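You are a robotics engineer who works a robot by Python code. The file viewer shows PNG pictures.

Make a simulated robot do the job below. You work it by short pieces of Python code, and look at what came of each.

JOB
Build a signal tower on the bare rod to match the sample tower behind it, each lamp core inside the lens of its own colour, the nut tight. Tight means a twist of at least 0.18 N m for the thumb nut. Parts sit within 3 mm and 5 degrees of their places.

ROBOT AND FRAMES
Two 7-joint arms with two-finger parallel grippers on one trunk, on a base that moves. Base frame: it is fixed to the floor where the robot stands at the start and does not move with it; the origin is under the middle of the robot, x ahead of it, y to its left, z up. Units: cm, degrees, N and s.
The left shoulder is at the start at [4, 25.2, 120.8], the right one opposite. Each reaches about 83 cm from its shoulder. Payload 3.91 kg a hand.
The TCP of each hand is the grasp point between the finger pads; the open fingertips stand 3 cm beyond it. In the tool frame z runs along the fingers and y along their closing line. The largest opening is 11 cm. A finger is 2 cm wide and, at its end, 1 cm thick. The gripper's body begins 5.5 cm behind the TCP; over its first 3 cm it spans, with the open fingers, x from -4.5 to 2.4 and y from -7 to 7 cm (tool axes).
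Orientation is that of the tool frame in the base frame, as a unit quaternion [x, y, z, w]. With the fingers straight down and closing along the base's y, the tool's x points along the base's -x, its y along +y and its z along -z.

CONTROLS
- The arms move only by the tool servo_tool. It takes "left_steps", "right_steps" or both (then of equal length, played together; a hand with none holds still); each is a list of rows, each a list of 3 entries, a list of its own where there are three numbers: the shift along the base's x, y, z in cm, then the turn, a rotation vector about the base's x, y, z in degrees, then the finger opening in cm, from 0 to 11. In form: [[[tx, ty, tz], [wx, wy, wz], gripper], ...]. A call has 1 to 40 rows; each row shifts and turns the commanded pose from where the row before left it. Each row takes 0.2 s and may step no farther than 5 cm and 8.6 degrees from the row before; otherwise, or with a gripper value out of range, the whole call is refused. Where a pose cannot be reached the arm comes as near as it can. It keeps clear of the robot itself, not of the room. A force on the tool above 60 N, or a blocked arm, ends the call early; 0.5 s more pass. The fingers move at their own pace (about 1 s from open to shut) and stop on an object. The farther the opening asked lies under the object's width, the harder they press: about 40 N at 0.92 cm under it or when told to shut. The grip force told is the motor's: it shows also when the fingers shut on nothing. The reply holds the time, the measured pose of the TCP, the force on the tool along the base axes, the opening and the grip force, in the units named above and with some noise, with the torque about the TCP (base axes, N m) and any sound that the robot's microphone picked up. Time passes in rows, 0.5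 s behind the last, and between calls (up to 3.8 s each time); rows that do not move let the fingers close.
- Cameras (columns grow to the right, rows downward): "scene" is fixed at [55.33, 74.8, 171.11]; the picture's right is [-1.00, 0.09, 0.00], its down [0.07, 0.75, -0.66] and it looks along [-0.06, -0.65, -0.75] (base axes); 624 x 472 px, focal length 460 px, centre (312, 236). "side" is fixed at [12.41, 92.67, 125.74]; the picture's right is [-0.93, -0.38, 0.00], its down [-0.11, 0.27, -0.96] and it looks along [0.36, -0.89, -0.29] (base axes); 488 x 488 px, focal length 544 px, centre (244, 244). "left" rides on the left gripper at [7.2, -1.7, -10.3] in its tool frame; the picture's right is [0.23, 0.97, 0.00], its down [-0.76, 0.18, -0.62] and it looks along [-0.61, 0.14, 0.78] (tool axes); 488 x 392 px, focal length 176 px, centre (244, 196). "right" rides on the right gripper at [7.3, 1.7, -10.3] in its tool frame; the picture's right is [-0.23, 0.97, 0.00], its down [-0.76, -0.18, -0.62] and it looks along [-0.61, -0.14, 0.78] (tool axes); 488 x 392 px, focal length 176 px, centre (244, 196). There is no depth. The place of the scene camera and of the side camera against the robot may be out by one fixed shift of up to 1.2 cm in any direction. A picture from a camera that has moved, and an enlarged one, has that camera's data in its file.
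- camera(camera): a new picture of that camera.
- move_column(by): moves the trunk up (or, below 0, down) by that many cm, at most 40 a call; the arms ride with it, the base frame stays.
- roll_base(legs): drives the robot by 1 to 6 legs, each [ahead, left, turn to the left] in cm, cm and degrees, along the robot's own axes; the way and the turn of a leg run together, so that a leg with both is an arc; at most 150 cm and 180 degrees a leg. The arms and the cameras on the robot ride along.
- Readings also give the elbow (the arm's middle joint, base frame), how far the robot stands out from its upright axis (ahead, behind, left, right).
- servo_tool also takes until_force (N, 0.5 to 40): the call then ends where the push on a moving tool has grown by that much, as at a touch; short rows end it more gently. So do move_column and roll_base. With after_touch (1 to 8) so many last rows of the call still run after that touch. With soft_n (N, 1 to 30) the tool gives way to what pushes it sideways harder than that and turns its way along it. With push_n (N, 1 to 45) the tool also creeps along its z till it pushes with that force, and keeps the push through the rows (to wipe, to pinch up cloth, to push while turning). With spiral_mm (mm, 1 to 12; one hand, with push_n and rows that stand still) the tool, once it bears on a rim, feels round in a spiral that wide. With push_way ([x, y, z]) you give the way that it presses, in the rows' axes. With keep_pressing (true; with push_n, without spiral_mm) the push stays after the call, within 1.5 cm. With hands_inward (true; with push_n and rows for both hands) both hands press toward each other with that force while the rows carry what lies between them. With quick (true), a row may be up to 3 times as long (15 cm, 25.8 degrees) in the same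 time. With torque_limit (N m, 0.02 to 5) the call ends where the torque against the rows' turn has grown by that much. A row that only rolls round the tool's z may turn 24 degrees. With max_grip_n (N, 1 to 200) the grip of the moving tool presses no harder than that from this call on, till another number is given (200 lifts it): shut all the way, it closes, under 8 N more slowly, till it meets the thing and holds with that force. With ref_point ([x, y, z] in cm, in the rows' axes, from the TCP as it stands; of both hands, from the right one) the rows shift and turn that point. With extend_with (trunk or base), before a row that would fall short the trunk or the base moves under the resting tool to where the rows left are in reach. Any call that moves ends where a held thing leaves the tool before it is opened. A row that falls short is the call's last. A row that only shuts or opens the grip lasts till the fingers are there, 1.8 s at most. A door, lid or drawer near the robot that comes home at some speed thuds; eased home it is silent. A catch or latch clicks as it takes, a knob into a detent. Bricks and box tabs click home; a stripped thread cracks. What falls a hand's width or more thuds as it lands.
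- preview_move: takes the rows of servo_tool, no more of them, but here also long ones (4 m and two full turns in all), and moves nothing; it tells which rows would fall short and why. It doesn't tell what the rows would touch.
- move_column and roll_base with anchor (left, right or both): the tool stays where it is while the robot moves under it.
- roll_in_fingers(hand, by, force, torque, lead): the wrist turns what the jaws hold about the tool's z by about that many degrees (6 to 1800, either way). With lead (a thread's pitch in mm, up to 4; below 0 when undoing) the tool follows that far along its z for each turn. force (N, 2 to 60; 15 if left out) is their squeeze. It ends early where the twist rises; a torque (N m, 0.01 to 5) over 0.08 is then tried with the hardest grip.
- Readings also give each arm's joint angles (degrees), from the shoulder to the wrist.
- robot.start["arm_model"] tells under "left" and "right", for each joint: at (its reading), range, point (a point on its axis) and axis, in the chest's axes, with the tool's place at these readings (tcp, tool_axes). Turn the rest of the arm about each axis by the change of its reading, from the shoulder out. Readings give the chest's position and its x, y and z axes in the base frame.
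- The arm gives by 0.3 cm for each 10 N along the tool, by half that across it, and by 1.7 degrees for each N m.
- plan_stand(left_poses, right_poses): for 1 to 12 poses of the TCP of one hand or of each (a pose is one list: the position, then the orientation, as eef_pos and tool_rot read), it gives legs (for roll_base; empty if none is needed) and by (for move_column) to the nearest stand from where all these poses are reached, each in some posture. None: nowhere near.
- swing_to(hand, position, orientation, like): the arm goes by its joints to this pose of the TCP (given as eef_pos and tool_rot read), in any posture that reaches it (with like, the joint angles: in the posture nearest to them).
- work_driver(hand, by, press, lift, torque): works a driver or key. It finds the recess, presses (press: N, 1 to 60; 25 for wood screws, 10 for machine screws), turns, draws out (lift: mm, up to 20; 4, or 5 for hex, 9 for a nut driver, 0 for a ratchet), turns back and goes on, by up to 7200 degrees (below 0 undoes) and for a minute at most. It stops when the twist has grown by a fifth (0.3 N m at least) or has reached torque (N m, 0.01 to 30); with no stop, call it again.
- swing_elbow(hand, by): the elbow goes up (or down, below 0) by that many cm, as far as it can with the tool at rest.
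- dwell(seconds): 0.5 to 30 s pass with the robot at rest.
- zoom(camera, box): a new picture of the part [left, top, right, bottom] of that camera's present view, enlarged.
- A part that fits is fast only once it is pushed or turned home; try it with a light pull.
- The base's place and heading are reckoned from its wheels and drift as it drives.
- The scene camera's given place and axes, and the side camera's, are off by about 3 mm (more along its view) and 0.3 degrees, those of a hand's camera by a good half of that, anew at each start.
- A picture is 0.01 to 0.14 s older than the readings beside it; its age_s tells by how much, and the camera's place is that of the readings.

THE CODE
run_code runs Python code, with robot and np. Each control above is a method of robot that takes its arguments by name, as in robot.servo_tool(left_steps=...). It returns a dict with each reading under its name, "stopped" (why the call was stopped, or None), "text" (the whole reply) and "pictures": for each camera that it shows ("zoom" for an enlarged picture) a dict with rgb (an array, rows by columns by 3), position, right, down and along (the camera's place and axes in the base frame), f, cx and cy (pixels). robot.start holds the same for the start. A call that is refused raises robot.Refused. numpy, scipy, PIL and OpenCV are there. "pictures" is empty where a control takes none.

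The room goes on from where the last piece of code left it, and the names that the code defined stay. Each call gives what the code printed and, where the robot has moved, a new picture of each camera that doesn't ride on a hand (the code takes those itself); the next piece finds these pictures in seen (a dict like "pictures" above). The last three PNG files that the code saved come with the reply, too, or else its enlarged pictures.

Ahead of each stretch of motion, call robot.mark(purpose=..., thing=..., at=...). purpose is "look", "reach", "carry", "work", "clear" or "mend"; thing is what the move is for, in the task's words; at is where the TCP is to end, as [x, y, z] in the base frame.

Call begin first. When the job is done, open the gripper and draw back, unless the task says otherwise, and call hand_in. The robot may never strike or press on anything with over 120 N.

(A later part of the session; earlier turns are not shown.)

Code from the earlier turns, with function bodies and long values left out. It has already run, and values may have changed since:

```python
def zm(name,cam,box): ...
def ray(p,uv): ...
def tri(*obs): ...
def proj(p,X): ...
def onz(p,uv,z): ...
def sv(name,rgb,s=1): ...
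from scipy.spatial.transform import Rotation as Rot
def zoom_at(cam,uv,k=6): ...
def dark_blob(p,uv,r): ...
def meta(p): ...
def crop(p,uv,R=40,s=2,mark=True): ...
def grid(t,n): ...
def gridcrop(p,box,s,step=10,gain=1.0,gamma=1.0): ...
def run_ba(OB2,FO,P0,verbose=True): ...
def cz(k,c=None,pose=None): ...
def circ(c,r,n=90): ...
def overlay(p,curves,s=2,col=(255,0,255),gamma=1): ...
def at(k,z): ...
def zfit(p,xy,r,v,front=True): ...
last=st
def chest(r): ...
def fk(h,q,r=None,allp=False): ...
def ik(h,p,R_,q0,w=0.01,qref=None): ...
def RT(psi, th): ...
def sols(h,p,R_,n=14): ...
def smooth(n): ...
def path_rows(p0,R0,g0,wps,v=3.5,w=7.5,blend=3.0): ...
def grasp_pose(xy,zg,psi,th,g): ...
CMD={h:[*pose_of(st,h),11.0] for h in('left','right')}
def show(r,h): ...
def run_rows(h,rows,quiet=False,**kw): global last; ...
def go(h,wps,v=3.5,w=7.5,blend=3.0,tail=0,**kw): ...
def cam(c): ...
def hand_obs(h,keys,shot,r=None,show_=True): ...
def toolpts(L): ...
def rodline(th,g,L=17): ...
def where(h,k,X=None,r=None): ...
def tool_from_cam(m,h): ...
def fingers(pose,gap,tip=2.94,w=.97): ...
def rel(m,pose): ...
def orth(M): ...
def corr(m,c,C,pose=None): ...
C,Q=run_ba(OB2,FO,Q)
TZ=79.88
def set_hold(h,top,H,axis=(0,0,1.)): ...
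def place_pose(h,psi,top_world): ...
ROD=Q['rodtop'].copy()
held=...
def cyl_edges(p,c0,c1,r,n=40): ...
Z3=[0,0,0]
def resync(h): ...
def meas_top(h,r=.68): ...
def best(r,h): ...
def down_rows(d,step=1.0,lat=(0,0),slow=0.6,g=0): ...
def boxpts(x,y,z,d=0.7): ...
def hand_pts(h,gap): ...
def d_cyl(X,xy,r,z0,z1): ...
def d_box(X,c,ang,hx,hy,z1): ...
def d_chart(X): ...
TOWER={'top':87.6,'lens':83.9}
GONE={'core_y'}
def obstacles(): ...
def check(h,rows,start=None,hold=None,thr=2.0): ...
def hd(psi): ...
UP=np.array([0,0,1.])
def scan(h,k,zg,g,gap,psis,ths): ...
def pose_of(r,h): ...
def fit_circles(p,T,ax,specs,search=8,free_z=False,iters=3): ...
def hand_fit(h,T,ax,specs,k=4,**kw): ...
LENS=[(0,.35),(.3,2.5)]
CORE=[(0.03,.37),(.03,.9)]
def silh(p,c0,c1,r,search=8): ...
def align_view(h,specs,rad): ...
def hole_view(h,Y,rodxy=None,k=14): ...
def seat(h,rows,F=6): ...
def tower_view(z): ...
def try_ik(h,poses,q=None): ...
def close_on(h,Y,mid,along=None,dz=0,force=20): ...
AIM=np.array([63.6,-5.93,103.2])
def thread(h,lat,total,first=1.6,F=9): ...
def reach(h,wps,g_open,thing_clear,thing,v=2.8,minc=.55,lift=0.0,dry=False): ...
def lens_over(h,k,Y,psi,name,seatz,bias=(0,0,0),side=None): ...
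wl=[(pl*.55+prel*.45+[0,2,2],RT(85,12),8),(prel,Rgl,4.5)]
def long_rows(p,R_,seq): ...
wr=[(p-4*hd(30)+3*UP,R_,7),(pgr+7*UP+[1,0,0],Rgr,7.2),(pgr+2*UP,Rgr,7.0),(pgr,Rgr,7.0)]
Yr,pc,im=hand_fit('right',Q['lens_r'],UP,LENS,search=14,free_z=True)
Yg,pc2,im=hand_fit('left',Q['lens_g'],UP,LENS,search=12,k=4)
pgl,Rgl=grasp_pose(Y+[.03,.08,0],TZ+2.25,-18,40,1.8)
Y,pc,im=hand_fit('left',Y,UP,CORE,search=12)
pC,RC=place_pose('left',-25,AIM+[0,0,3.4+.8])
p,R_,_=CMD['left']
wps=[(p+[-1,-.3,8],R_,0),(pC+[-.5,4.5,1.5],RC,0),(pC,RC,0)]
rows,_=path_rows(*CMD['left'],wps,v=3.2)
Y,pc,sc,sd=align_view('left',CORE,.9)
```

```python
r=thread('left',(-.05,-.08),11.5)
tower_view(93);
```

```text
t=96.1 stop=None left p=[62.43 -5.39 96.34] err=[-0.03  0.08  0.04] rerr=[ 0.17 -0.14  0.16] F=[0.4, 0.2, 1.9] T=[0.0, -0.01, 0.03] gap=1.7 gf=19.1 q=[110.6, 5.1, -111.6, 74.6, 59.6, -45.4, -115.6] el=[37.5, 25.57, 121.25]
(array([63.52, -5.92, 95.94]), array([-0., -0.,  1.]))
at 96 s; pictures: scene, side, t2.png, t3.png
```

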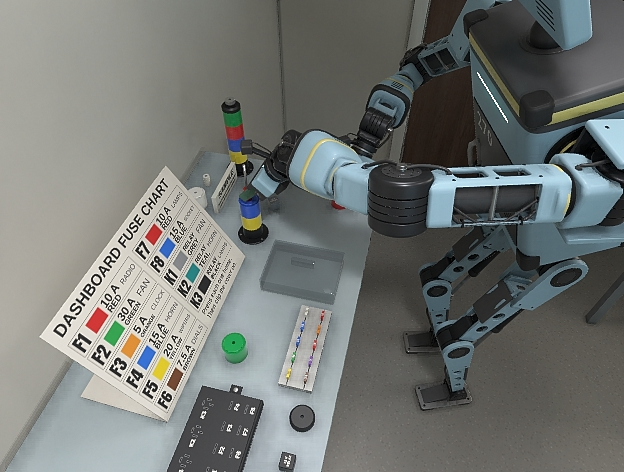

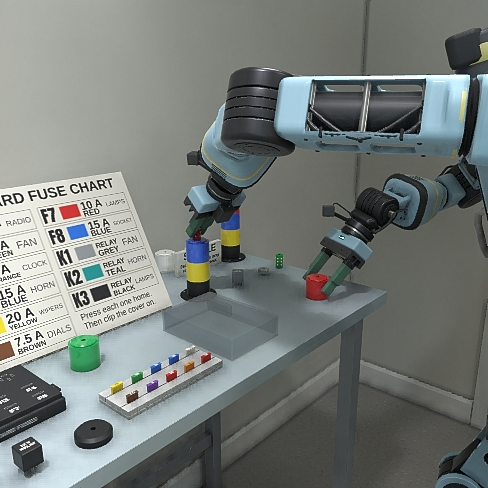

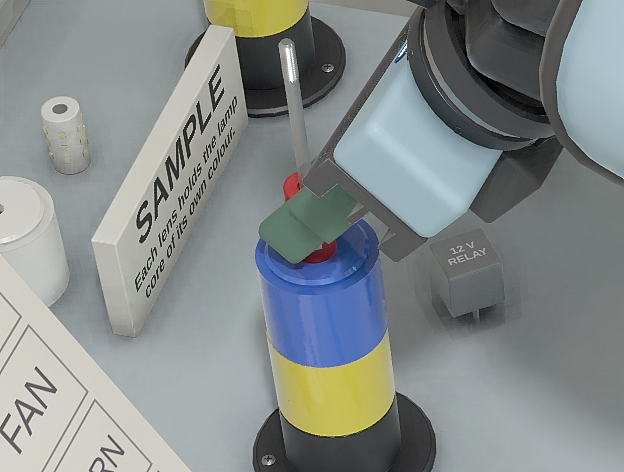

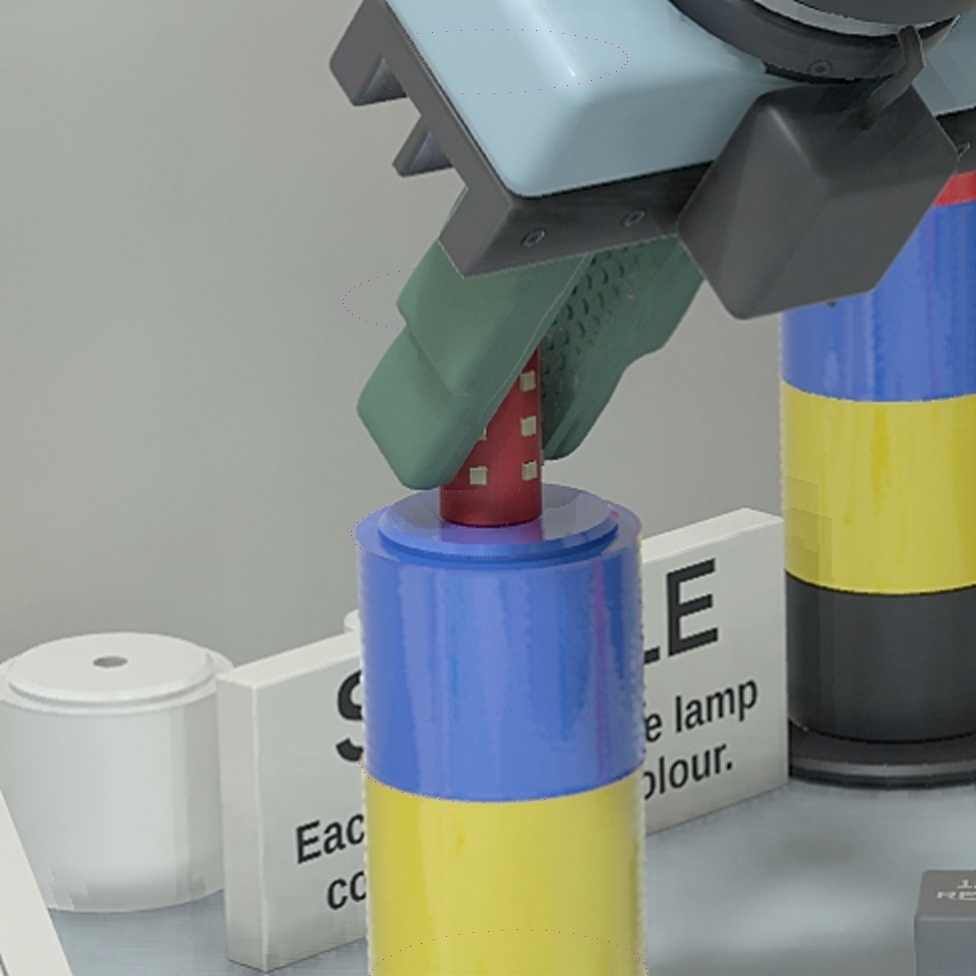

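```python
TOWER.update(top=96.0,lens=92.28)
p,R_,_=CMD['left']
pg,Rg=grasp_pose(Yg,TZ+2.7,-14,40,2.0)
wl=[(p-4*hd(-25)+1.0*UP,R_,4.5),(pg+8*UP+[-2,-1,0],Rg,7.2),(pg+2.5*UP,Rg,7.0),(pg,Rg,7.0)]
r=reach('left',wl,3.6,'red lamp core','green lens',v=3.2)
Yg,pc,im=hand_fit('left',Yg,UP,LENS,search=14,free_z=True)
robot.mark(purpose='reach',thing='red lens',at=CMD['right'][0].round(1).tolist())
Yr,pc,im=hand_fit('right',Yr,UP,LENS,search=14,free_z=True)
Y,hz=lens_over('right','lens_r',Yr,30,'red lens',96.78,bias=(-.03,0,-.1))
```

```text
17 rows; clearances {'rod': (1.47, 2), 'tcore': (0.87, 2), 'tlens': (0.84, 0), 'lens_g': (0.66, 14), 'table': (1.29, 16)}
every row is in reach (array([ 102.,   37., -122.,   72.,   57.,  -21., -126.]), np.float64(0.0), array([ 32.,  43., 116.]))
t=96.9 stop=None left p=[62.38 -5.42 96.19] err=[-0.08  0.05 -0.11] rerr=[ 0.15 -0.25  0.17] F=[-0.3, 0.7, 1.0] T=[0.01, 0.01, 0.02] gap=3.55 gf=0.0 q=[110.5, 5.1, -111.7, 74.7, 59.5, -45.3, -115.5] el=[37.5, 25.57, 121.25]
t=100.8 stop=None left p=[66.25 27.97 84.13] err=[ 0.04 -0.09  0.02] rerr=[-0.2  -0.28  0.01] F=[0.8, 1.3, -0.2] T=[-0.03, 0.01, 0.0] gap=6.96 gf=0.1 q=[101.9, 36.1, -122.6, 71.6, 56.7, -20.2, -125.1] el=[31.96, 42.74, 116.15]
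fit [67.33 27.65 84.57] moved [-0.14 -0.1   0.2 ] res 0.28 145 tool [1.14 0.06 0.38]
fit [ 39.57 -15.12  84.55] moved [-0.05 -0.04  0.18] res 0.32 145 tool [ 1.2  -0.18  1.01]
t=102.1 stop=None right p=[ 38.45 -16.2   84.4 ] err=[-0.09 -0.24  0.13] rerr=[ 0.22  0.12 -0.07] F=[0.0, 0.3, 1.0] T=[0.02, 0.01, 0.0] gap=4.87 gf=18.7 q=[33.9, 53.0, -51.2, 126.9, -148.1, 49.6, 18.3] el=[11.46, -50.35, 100.28]
fit [ 39.52 -15.11  84.55] moved [-0.04  0.   -0.  ] res 0.35 145 tool [ 1.24 -0.01  0.92]
20 rows; clearances {'table': (0.24, 0), 'rod': (1.48, 16)}
every row is in reach
t=106.6 stop=None right p=[ 62.24  -6.87 104.43] err=[-0.01 -0.16  0.28] rerr=[-0.19  0.2   0.11] F=[-0.5, 0.5, -0.4] T=[0.0, 0.0, -0.03] gap=4.87 gf=18.2 q=[77.5, 20.2, -49.5, 91.9, -137.0, 77.1, 21.8] el=[32.37, -34.34, 106.37]
fit [ 63.57  -6.09 104.56] moved [ 0.01  0.   -0.01] res 0.36 145 tool [ 1.23 -0.01  0.93]
scene fit [ 63.63  -6.02 104.56] 0.23 tri (array([ 63.61,  -6.07, 104.51]), [0.031, 0.031]) ROD [ 63.62  -5.98 103.21]
side: part edges [-0.24 -0.06] rod edges [ 0.15 -0.04] part-rod predicted 0.08601038107055595
[522.43 439.19] [array([ 12.14, -33.36]), array([-32.68, -11.17]), array([-6.29, -7.03])]
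at 107 s; pictures: scene, side, t2.png, t3.png, t.png
```

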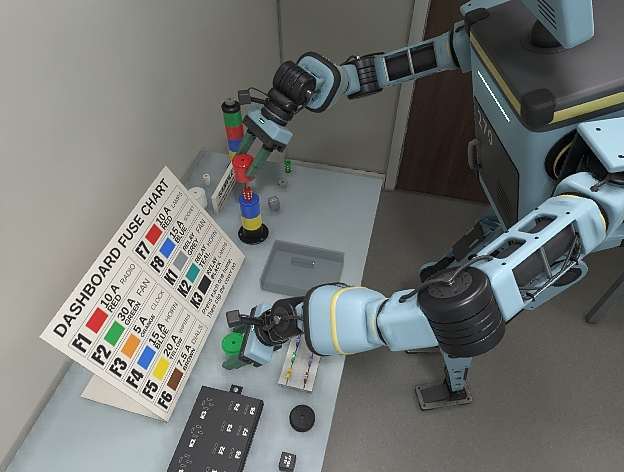

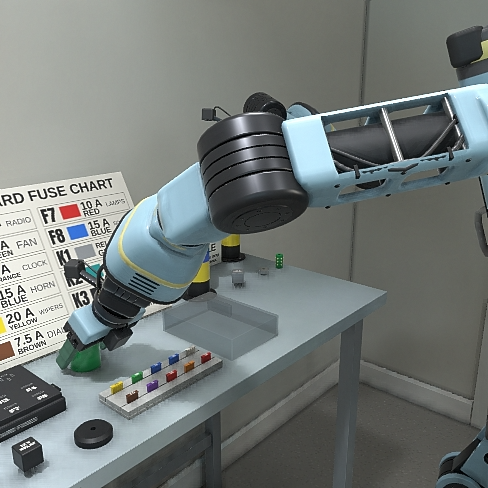

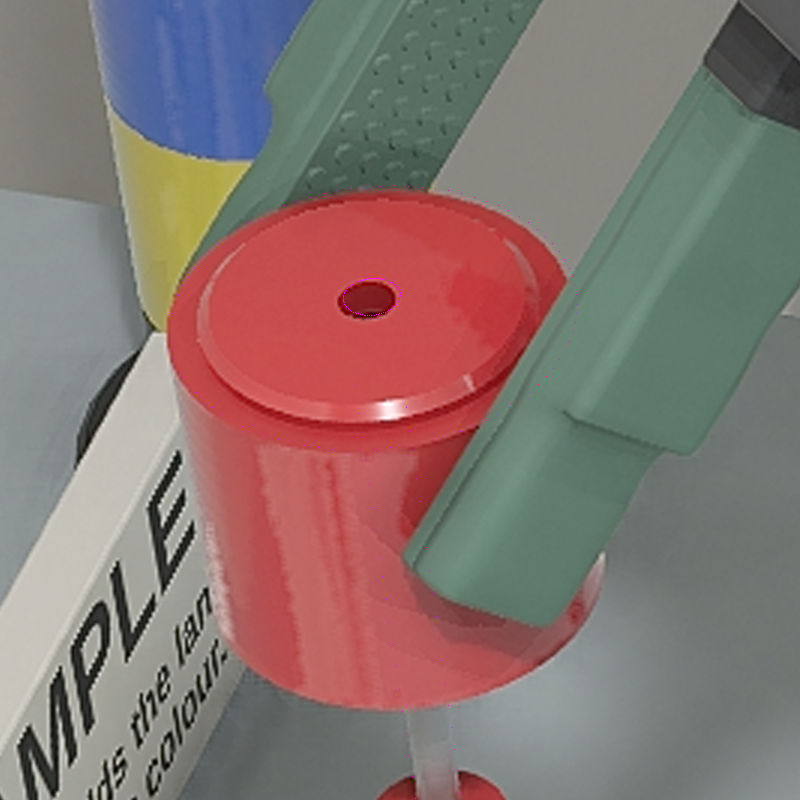

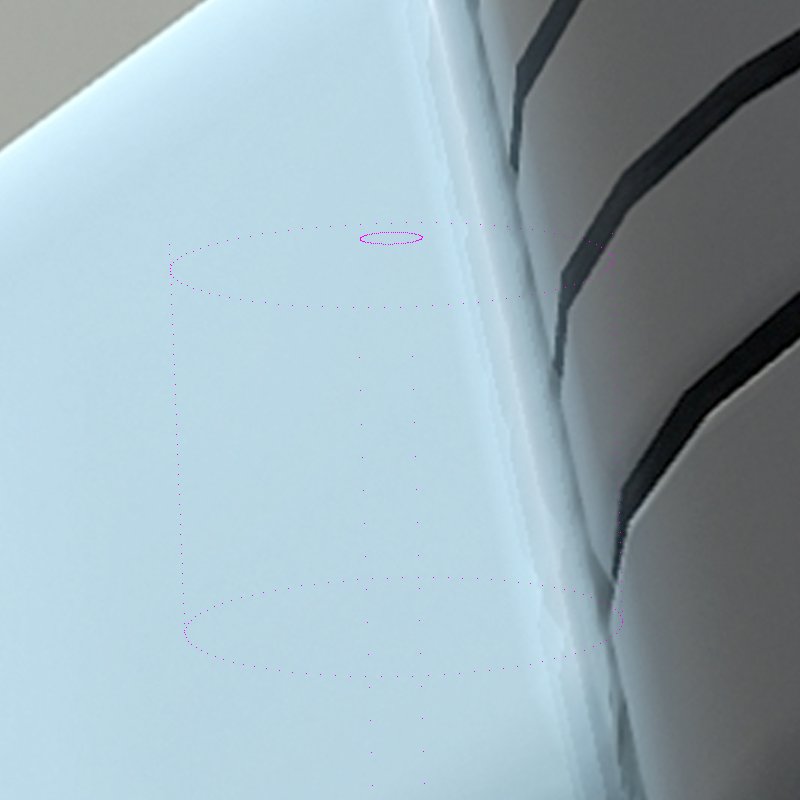

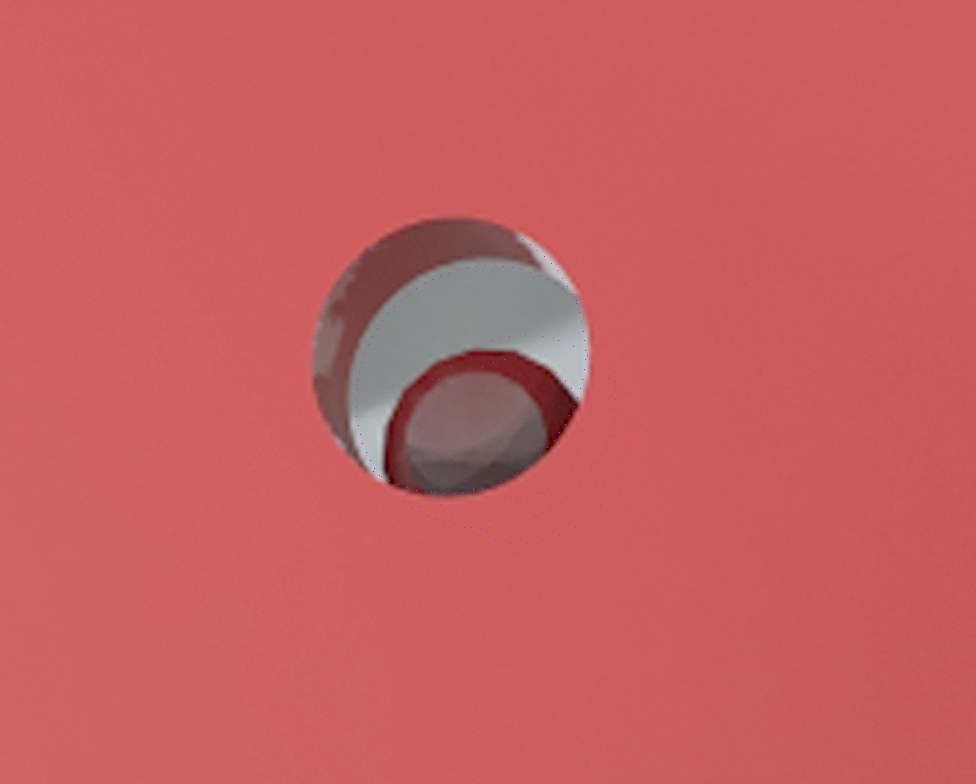

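```python
r=thread('right',(-.02,.17),7.95,F=7)
a,b=tower_view(94);sv('t3',overlay(a,[circ(np.r_[ROD[:2],83.88+4.2*i],2.5,60) for i in range(4)],gamma=.7,s=2))
```

```text
t=111.3 stop=stopped in row 15 (right hand): the force on the tool changed by as much as was asked; the commanded pose now lies on the row's line, as far along as the tool got right p=[62.14 -6.66 96.76] err=[-0.09 -0.12  0.56] rerr=[-0.03  0.02  0.12] F=[-0.1, 0.4, 0.5] T=[0.04, -0.06, 0.0] gap=4.87 gf=18.3 q=[70.8, 20.4, -52.3, 89.2, -141.6, 68.7, 21.2] el=[30.49, -34.55, 102.78]
(array([63.47, -5.88, 96.9 ]), array([0., 0., 1.]))
at 111 s; pictures: scene, side, t2.png, t3.png
```

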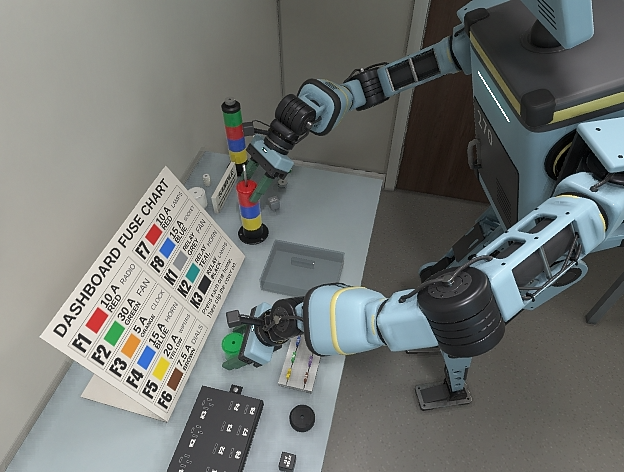

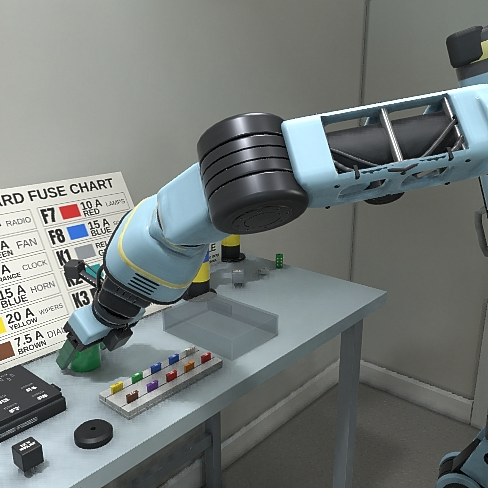

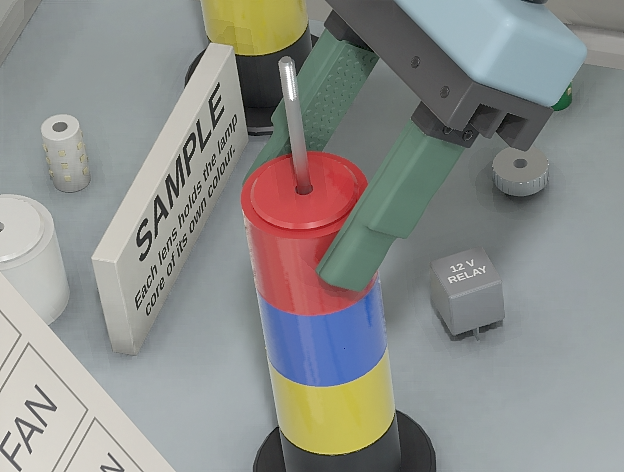

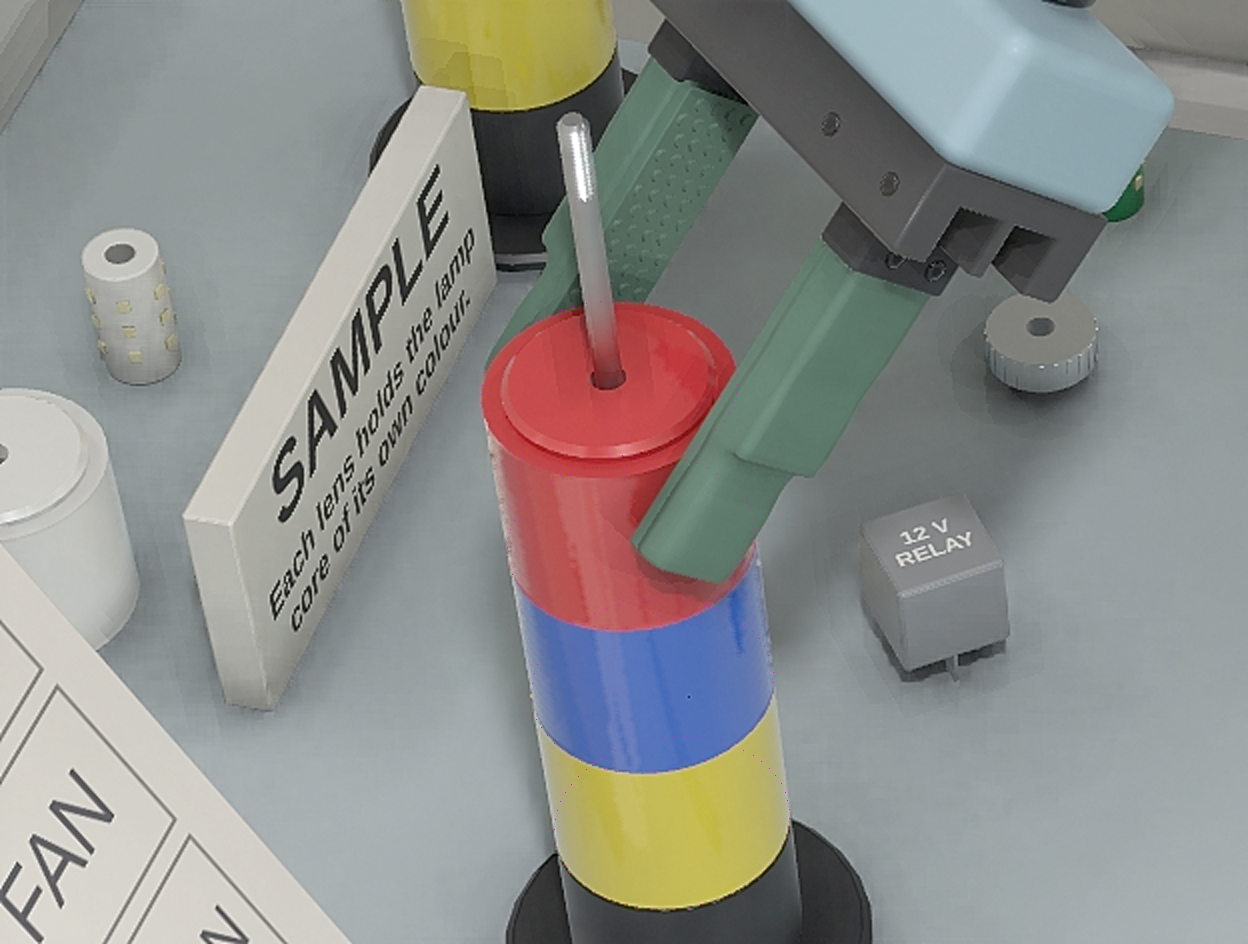

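```python
TOWER.update(top=96.7,lens=96.48)
CMD['right'][0]=CMD['right'][0]+[-.05,-.14,.15]
p,R_,_=CMD['right']
pg,Rg=grasp_pose(Q['core_g'],TZ+2.25,32,33,1.8)
wr=[(p-5*hd(30)+2*UP,R_,6.8),(pg+7*UP+[0,1,0],Rg,4.5),(pg+2.5*UP,Rg,4.0),(pg,Rg,4.0)]
r=reach('right',wr,6.8,'red lens','green lamp core',v=3.0)
Y,pc,im=hand_fit('right',Q['core_g'],UP,CORE,search=14);sv('t',im)
Yn,pc,im=hand_fit('right',Q['nut'],UP,[(0.0,.3),(0.03,1.3)],search=10);sv('t2',im)
```

```text
15 rows; clearances {'tlens': (0.77, 0), 'core_g': (0.94, 12), 'table': (0.7, 14)}
every row is in reach (array([  48.,   53.,  -46.,   99., -123.,   53.,    2.]), np.float64(0.0), array([ 17., -51., 103.]))
t=111.9 stop=None right p=[62.15 -6.55 96.76] err=[-0.03  0.13  0.13] rerr=[-0.03  0.02  0.12] F=[0.2, 0.1, -0.3] T=[-0.01, -0.01, -0.01] gap=6.74 gf=0.0 q=[70.8, 20.3, -52.3, 89.1, -141.7, 68.7, 21.3] el=[30.69, -34.32, 102.91]
t=115.5 stop=None right p=[ 52.4  -30.18  83.69] err=[0.05 0.13 0.05] rerr=[ 0.05  0.26 -0.11] F=[-0.1, -1.3, 0.3] T=[0.0, -0.01, -0.02] gap=4.06 gf=0.1 q=[48.2, 52.5, -45.5, 98.6, -123.7, 53.9, 1.7] el=[16.66, -50.08, 102.73]
fit [ 52.99 -29.73  83.27] moved [-0.18  0.06  0.  ] res 0.43 145 tool [ 0.4  -0.07  0.76]
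fit [ 54.92 -23.55  81.27] moved [-0.15  0.16  0.  ] res 1.27 145 tool [ 3.42 -4.28  5.11]
at 116 s; pictures: scene, side, t.png, t2.png
```

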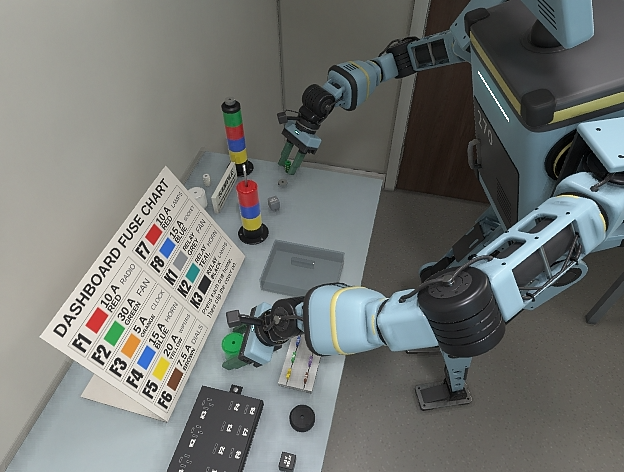

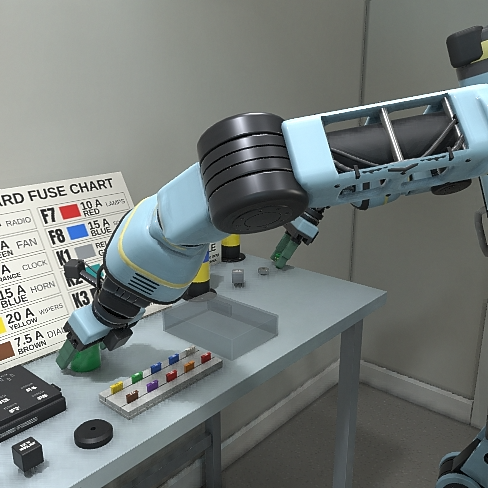

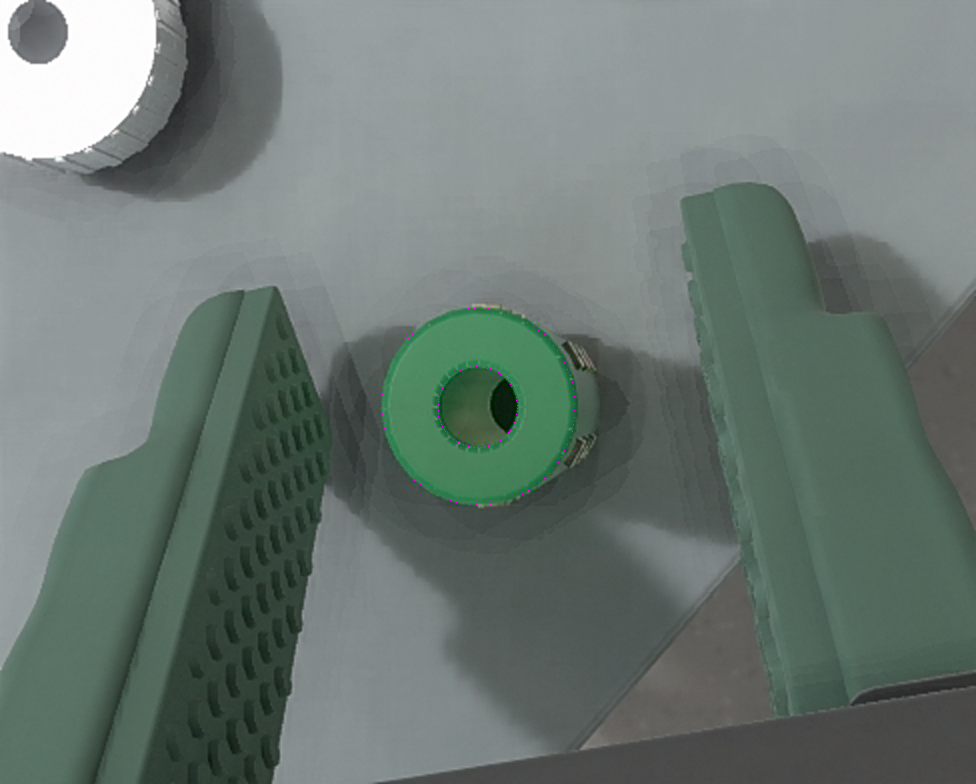

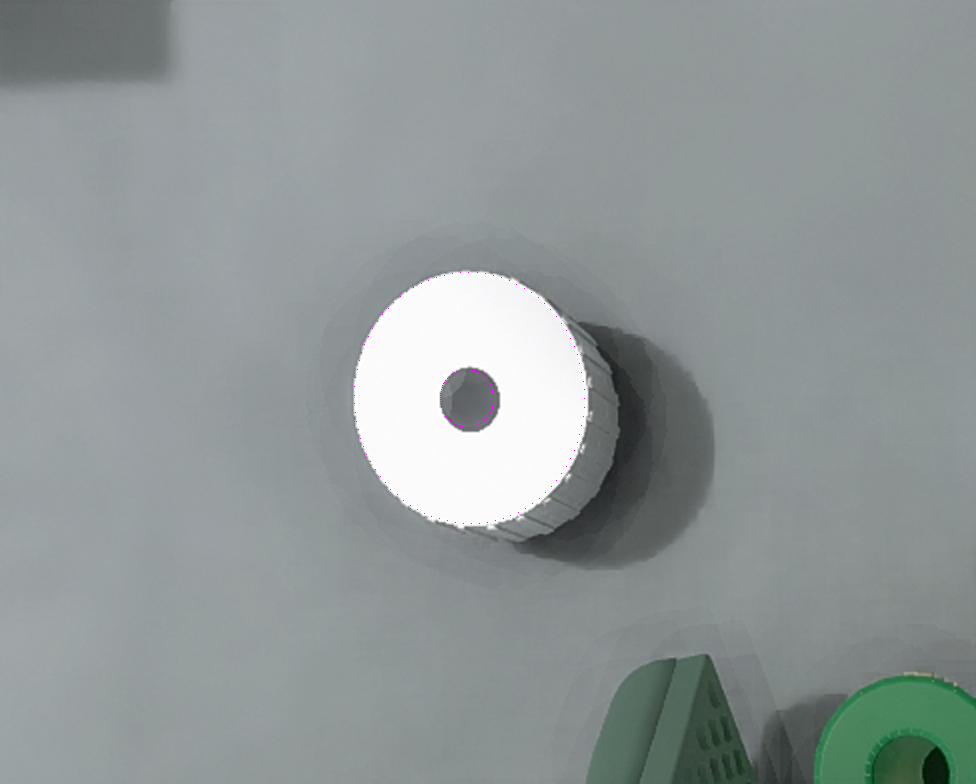

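```python
r=close_on('right',Y,3.0)
Y,pc,im=hand_fit('right',Y,UP,CORE,search=12)
assert 1.5<r['right_finger_gap']<1.9
set_hold('right',Y,3.4);GONE.add('core_g')
pC,RC=place_pose('right',30,AIM+[-.05,0,3.4+.7])
p,R_,_=CMD['right']
wps=[(p+[0,.5,8],R_,0),(pC+[-2.5,-4.5,1.5],RC,0),(pC,RC,0)]
rows,_=path_rows(*CMD['right'],wps,v=3.2)
cl=check('right',rows,hold=.9,thr=4);pv=robot.preview_move(right_steps=rows+[[[0,0,-7.3],Z3,0]])['text'];print(pv)
assert pv.startswith('every') and min(v[0] for k,v in cl.items() if k!='table')>.7
robot.mark(purpose='carry',thing='green lamp core',at=(pC-[0,0,7.1]).round(1).tolist())
r=go('right',wps,v=3.2,tail=1)
Y,pc,sc,sd=align_view('right',CORE,.9)
pose=pose_of(last,'right');f0=corr(cam('right'),'right',C,pose);hz=corr(zoom_at('right',proj(f0,Y-[0,0,1.6]),14),'right',C,pose)
T,ax=held('right')
sv('t3',overlay(hz,[circ(Y,.37),circ(Y-3.4*ax,.37),circ(ROD,.2,40),circ(ROD-[0,0,.15],.3,40)],gamma=.6))
print(proj(hz,ROD)*2,proj(hz,ROD-[0,0,.15])*2,[(proj(hz,ROD+d)-proj(hz,ROD))*2 for d in np.eye(3)*.1])
```

```text
t=117.3 stop=None right p=[ 52.39 -30.17  83.69] err=[0.05 0.13 0.05] rerr=[ 0.04  0.29 -0.14] F=[0.3, 0.3, -0.8] T=[0.03, 0.01, -0.02] gap=1.74 gf=18.6 q=[48.2, 52.5, -45.5, 98.6, -123.7, 53.9, 1.7] el=[16.66, -50.08, 102.73]
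fit [ 53.02 -29.75  83.27] moved [ 0.03 -0.02  0.  ] res 0.63 145 tool [ 0.41 -0.03  0.76]
16 rows; clearances {'table': (0.21, 0), 'nut': (2.79, 0), 'rod': (0.85, 15)}
every row is in reach
t=120.8 stop=None right p=[ 63.01  -6.24 107.94] err=[0.1  0.1  0.22] rerr=[0.11 0.05 0.16] F=[-0.1, -0.4, -0.2] T=[0.0, -0.02, 0.0] gap=1.72 gf=18.0 q=[87.5, 16.2, -51.9, 82.4, -128.6, 86.1, 20.4] el=[35.34, -32.28, 111.03]
fit [ 63.65  -5.83 107.52] moved [ 0. -0.  0.] res 0.56 145 tool [ 0.41 -0.03  0.76]
scene fit [ 63.69  -6.01 107.52] 0.61 tri (array([ 63.67,  -5.84, 107.65]), [0.014, 0.014]) ROD [ 63.62  -5.98 103.21]
side: part edges [0.25 0.25] rod edges [-0.08  0.11] part-rod predicted -0.09008440227649961
[630.16 398.09] [634.62 397.75] [array([  9.44, -27.29]), array([-26.94,  -9.49]), array([-3.02,  0.23])]
at 121 s; pictures: scene, side, t.png, t2.png, t3.png
```

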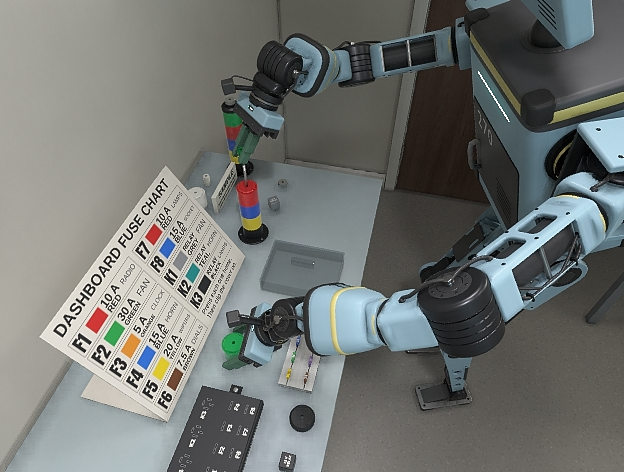

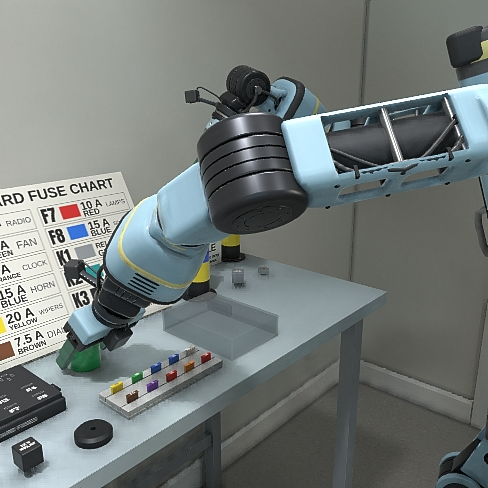

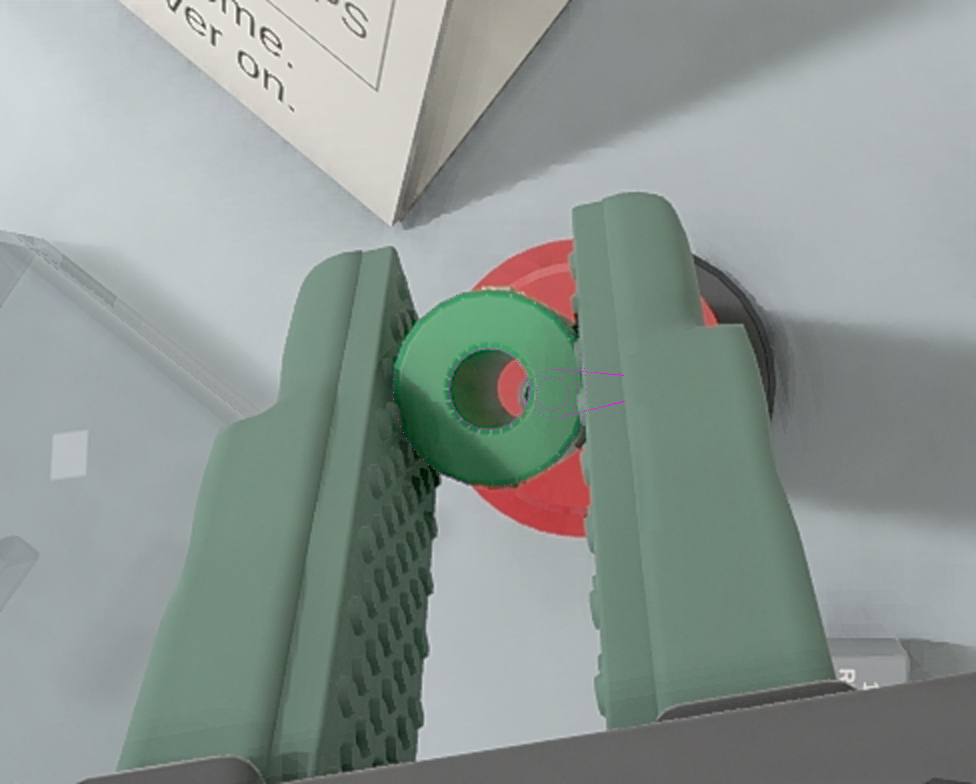

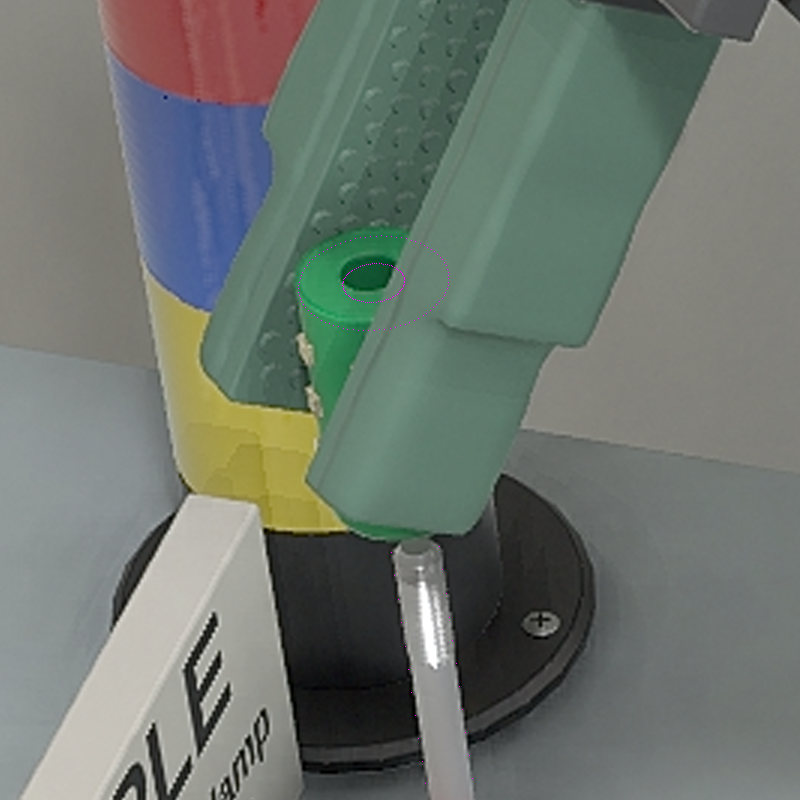

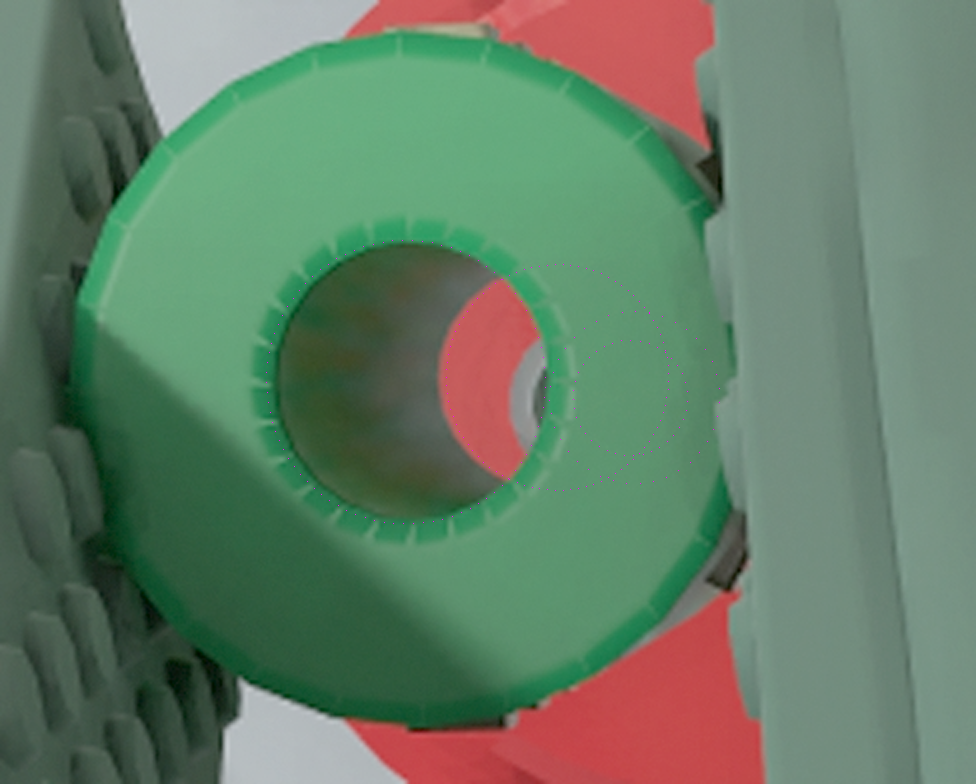

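```python
r=thread('right',(-.09,-.04),7.35)
a,b=tower_view(97);T,ax=held('right');sv('t3',overlay(a,[circ(np.r_[ROD[:2],96.78],.9,60),circ(np.r_[ROD[:2],100.18],.9,60)],gamma=.7,s=2))
```

```text
t=125.0 stop=None right p=[ 62.85  -6.43 100.59] err=[ 0.03 -0.06  0.22] rerr=[ 0.25 -0.17  0.31] F=[0.1, -0.3, 2.6] T=[-0.01, -0.02, 0.0] gap=1.72 gf=18.6 q=[80.6, 17.7, -54.7, 82.7, -132.5, 78.8, 20.2] el=[33.56, -32.85, 107.6]
(array([ 63.49,  -6.02, 100.18]), array([-0., -0.,  1.]))
at 125 s; pictures: scene, side, t2.png, t3.png
```

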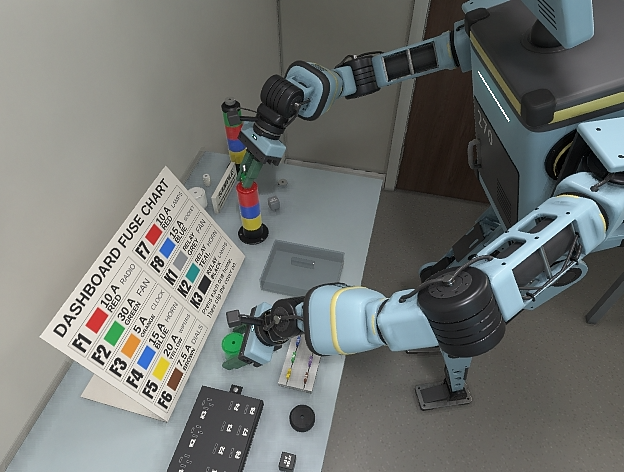

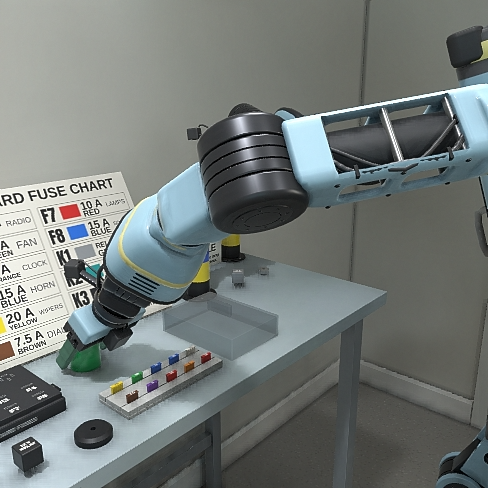

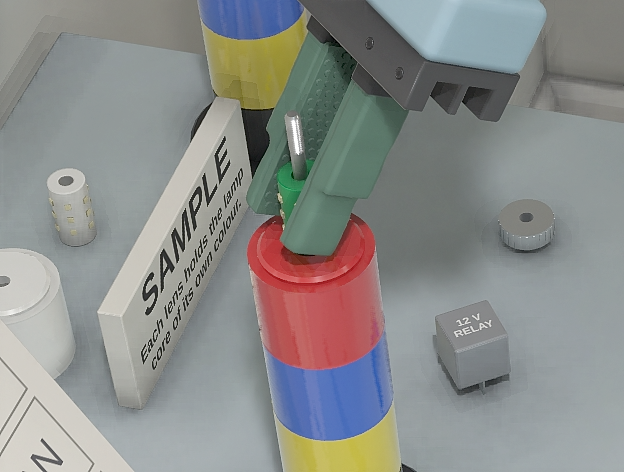

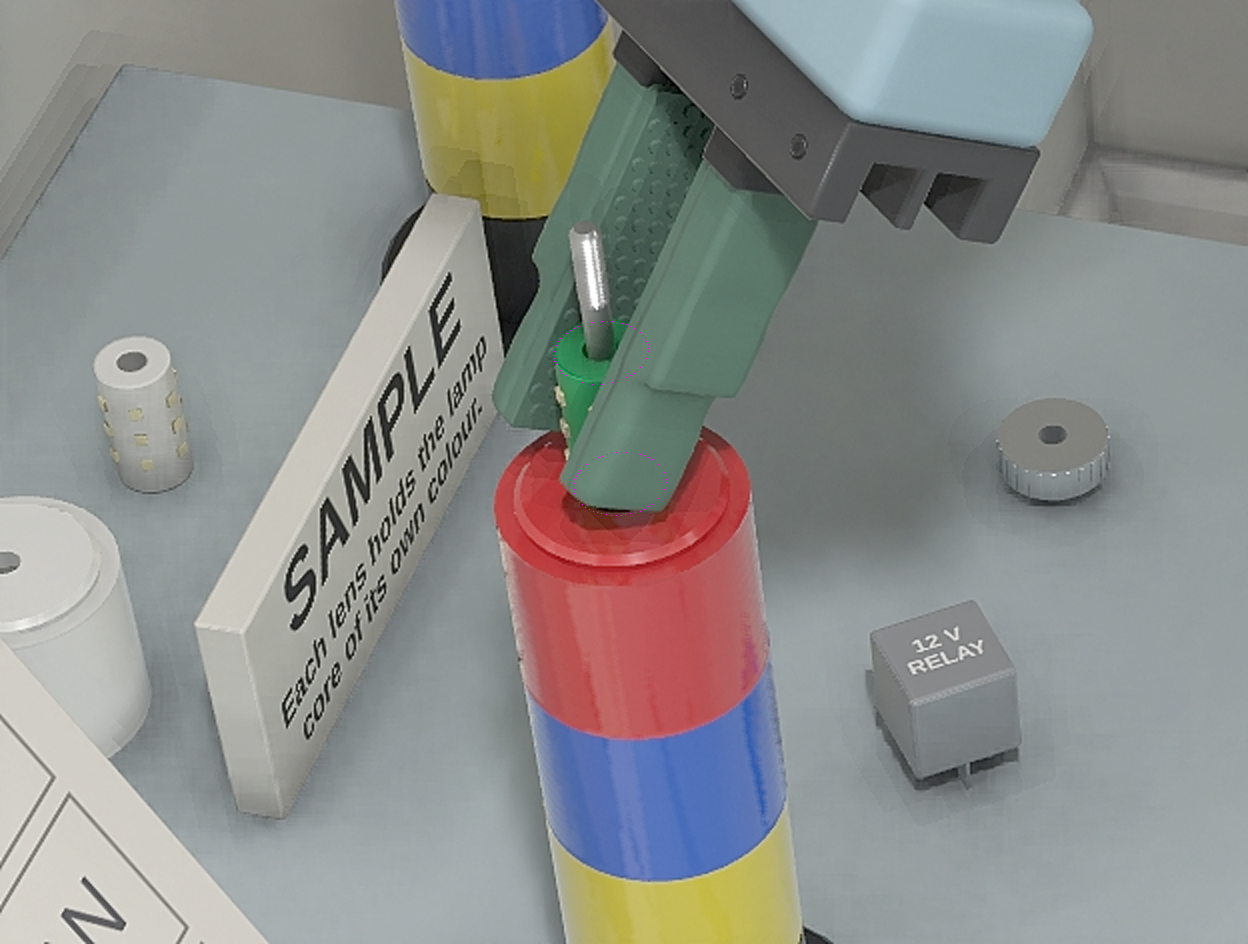

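```python
TOWER.update(top=100.2,lens=96.48)
CMD['right'][0]=CMD['right'][0]+[.05,.0,.1]
p,R_,_=CMD['right']
pg,Rg=grasp_pose(Q['nut'],TZ+.5,30,0,3.0)
wr=[(p-4.5*hd(30)+1.5*UP,R_,4.5),(pg+9*UP+[0,2,0],Rg,4.8),(pg+2.5*UP,Rg,4.6),(pg,Rg,4.6)]
rows,poses=path_rows(p,R_,3.6,wr,v=3.0);check('right',rows,start=(p,R_,3.6),thr=3)
pn=np.r_[ROD[:2],107.5]
ext=long_rows(pg,Rg,[(pg+12*UP,Rg),(pn,Rg),(pn-2.2*UP,Rg)])
print(robot.preview_move(right_steps=rows+ext)['text'])
q=try_ik('right',poses);print(q)
_,ps=path_rows(pg,Rg,5,[(pg+12*UP,Rg,5),(pn,Rg,5)]);print(try_ik('right',ps,q[0]))
qd=Rot.from_matrix(Rg).as_quat()
print(robot.plan_stand(right_poses=[np.r_[pg,qd].tolist(),np.r_[pn,qd].tolist()]))
```

```text
14 rows; clearances {'rod': (1.48, 0), 'tcore': (0.88, 0), 'tlens': (0.69, 0), 'nut': (0.96, 12), 'table': (0.5, 13)}
every row is in reach
(array([  71.,   30.,  -60.,   75., -123.,   90.,    6.]), np.float64(0.0), array([ 29., -40., 104.]))
(array([ 105.,   -4.,  -59.,   34., -119.,  104.,    3.]), np.float64(0.0), array([ 37., -20., 121.]))
{'stopped': None, 'text': 'legs: [[15.0, 7.5, 0.0]]\nby: 0.0', 'legs': [[15.0, 7.5, 0.0]], 'by': 0.0, 'pictures': {}}
at 125 s; pictures: scene, side
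```

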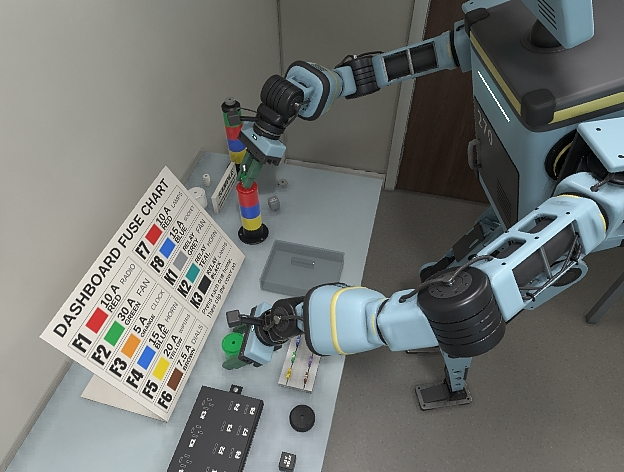

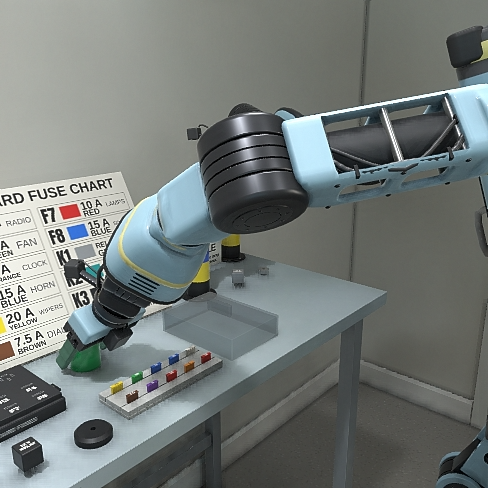

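```python
seqR=[(pg+9*UP,Rg),(pg,Rg),(pg,Rg),(pg,Rg)]
plf,Rlf,_=CMD['left']
seqL=[(plf,Rlf),(plf+10*UP,Rlf),grasp_pose(ROD,108,-25,40,2),grasp_pose(ROD,99.2,-25,40,2)]
pv=robot.preview_move(right_steps=long_rows(p,R_,seqR),left_steps=long_rows(plf,Rlf,seqL))['text'];print(pv);assert pv.startswith('every')
pg=pg+[0,0,.05];wr[-1]=(pg,Rg,4.6)
r=reach('right',wr,3.6,'green lamp core','thumb nut',v=3.0,minc=.45)
NUT=[(0.0,.33),(0.03,1.3)]
Yn,pc,im=hand_fit('right',Q['nut'],UP,NUT,search=12);sv('n',im)
robot.mark(purpose='reach',thing='green lens',at=CMD['left'][0].round(1).tolist())
Yg,pc,im=hand_fit('left',Yg,UP,LENS,search=14,free_z=True)
Y,hz=lens_over('left','lens_g',Yg,-25,'green lens',100.98,bias=(-.03,-.08,-.1))
```

```text
every row is in reach
14 rows; clearances {'rod': (1.48, 0), 'tcore': (0.88, 0), 'tlens': (0.69, 0), 'nut': (0.97, 12), 'table': (0.55, 13)}
every row is in reach (array([  71.,   30.,  -60.,   75., -122.,   90.,    6.]), np.float64(0.0), array([ 29., -40., 104.]))
t=125.7 stop=None right p=[ 62.85  -6.34 100.44] err=[-0.02  0.04 -0.02] rerr=[ 0.25 -0.17  0.31] F=[0.4, -0.6, 1.1] T=[-0.02, 0.01, 0.02] gap=3.63 gf=0.0 q=[80.5, 17.6, -54.8, 82.7, -132.6, 78.6, 20.3] el=[33.38, -33.11, 107.47]
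t=129.1 stop=None right p=[ 55.17 -23.74  83.39] err=[ 0.1  -0.03 -0.04] rerr=[-0.17  0.19  0.02] F=[0.2, 0.3, -0.1] T=[0.0, 0.0, -0.02] gap=4.64 gf=0.0 q=[71.8, 30.5, -61.1, 74.6, -121.7, 89.4, 6.4] el=[29.12, -39.57, 104.41]
fit [ 54.9  -23.77  81.27] moved [-0.18 -0.06  0.  ] res 0.92 141 tool [-0.24 -0.12  2.12]
fit [67.33 27.74 84.58] moved [0.01 0.1  0.01] res 0.31 145 tool [1.15 0.06 0.39]
t=130.5 stop=None left p=[66.25 28.07 84.12] err=[0.03 0.01 0.01] rerr=[-0.12 -0.18  0.15] F=[-0.5, -0.3, -0.4] T=[0.03, 0.01, -0.03] gap=4.88 gf=18.9 q=[101.9, 36.2, -122.6, 71.6, 56.5, -20.2, -125.0] el=[31.96, 42.74, 116.15]
fit [67.35 27.78 84.58] moved [0.02 0.04 0.  ] res 0.3 145 tool [1.17 0.02 0.39]
22 rows; clearances {'table': (0.41, 0), 'rod': (1.53, 18), 'tcore': (1.54, 20)}
every row is in reach
t=135.2 stop=None left p=[ 62.55  -5.59 103.85] err=[ 0.   -0.08  0.01] rerr=[-0.12 -0.14  0.23] F=[-0.1, -0.3, -0.3] T=[0.02, 0.04, -0.02] gap=4.87 gf=18.8 q=[119.8, 5.3, -112.4, 76.5, 70.8, -46.4, -119.0] el=[36.85, 25.51, 126.83]
fit [ 63.58  -6.09 104.3 ] moved [ 0.   -0.01 -0.01] res 0.27 145 tool [1.16 0.02 0.4 ]
scene fit [ 63.69  -6.19 104.3 ] 0.3 tri (array([ 63.63,  -6.07, 104.38]), [0.056, 0.056]) ROD [ 63.62  -5.98 103.21]
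side: part edges [-0.09  0.16] rod edges [ 0.16 -0.1 ] part-rod predicted 0.07824444428793612
[433.4  402.97] [array([ -8.9 , -34.56]), array([-34.11,   8.31]), array([ 5.41, -4.71])]
at 135 s; pictures: scene, side, t2.png, t3.png, t.png
```

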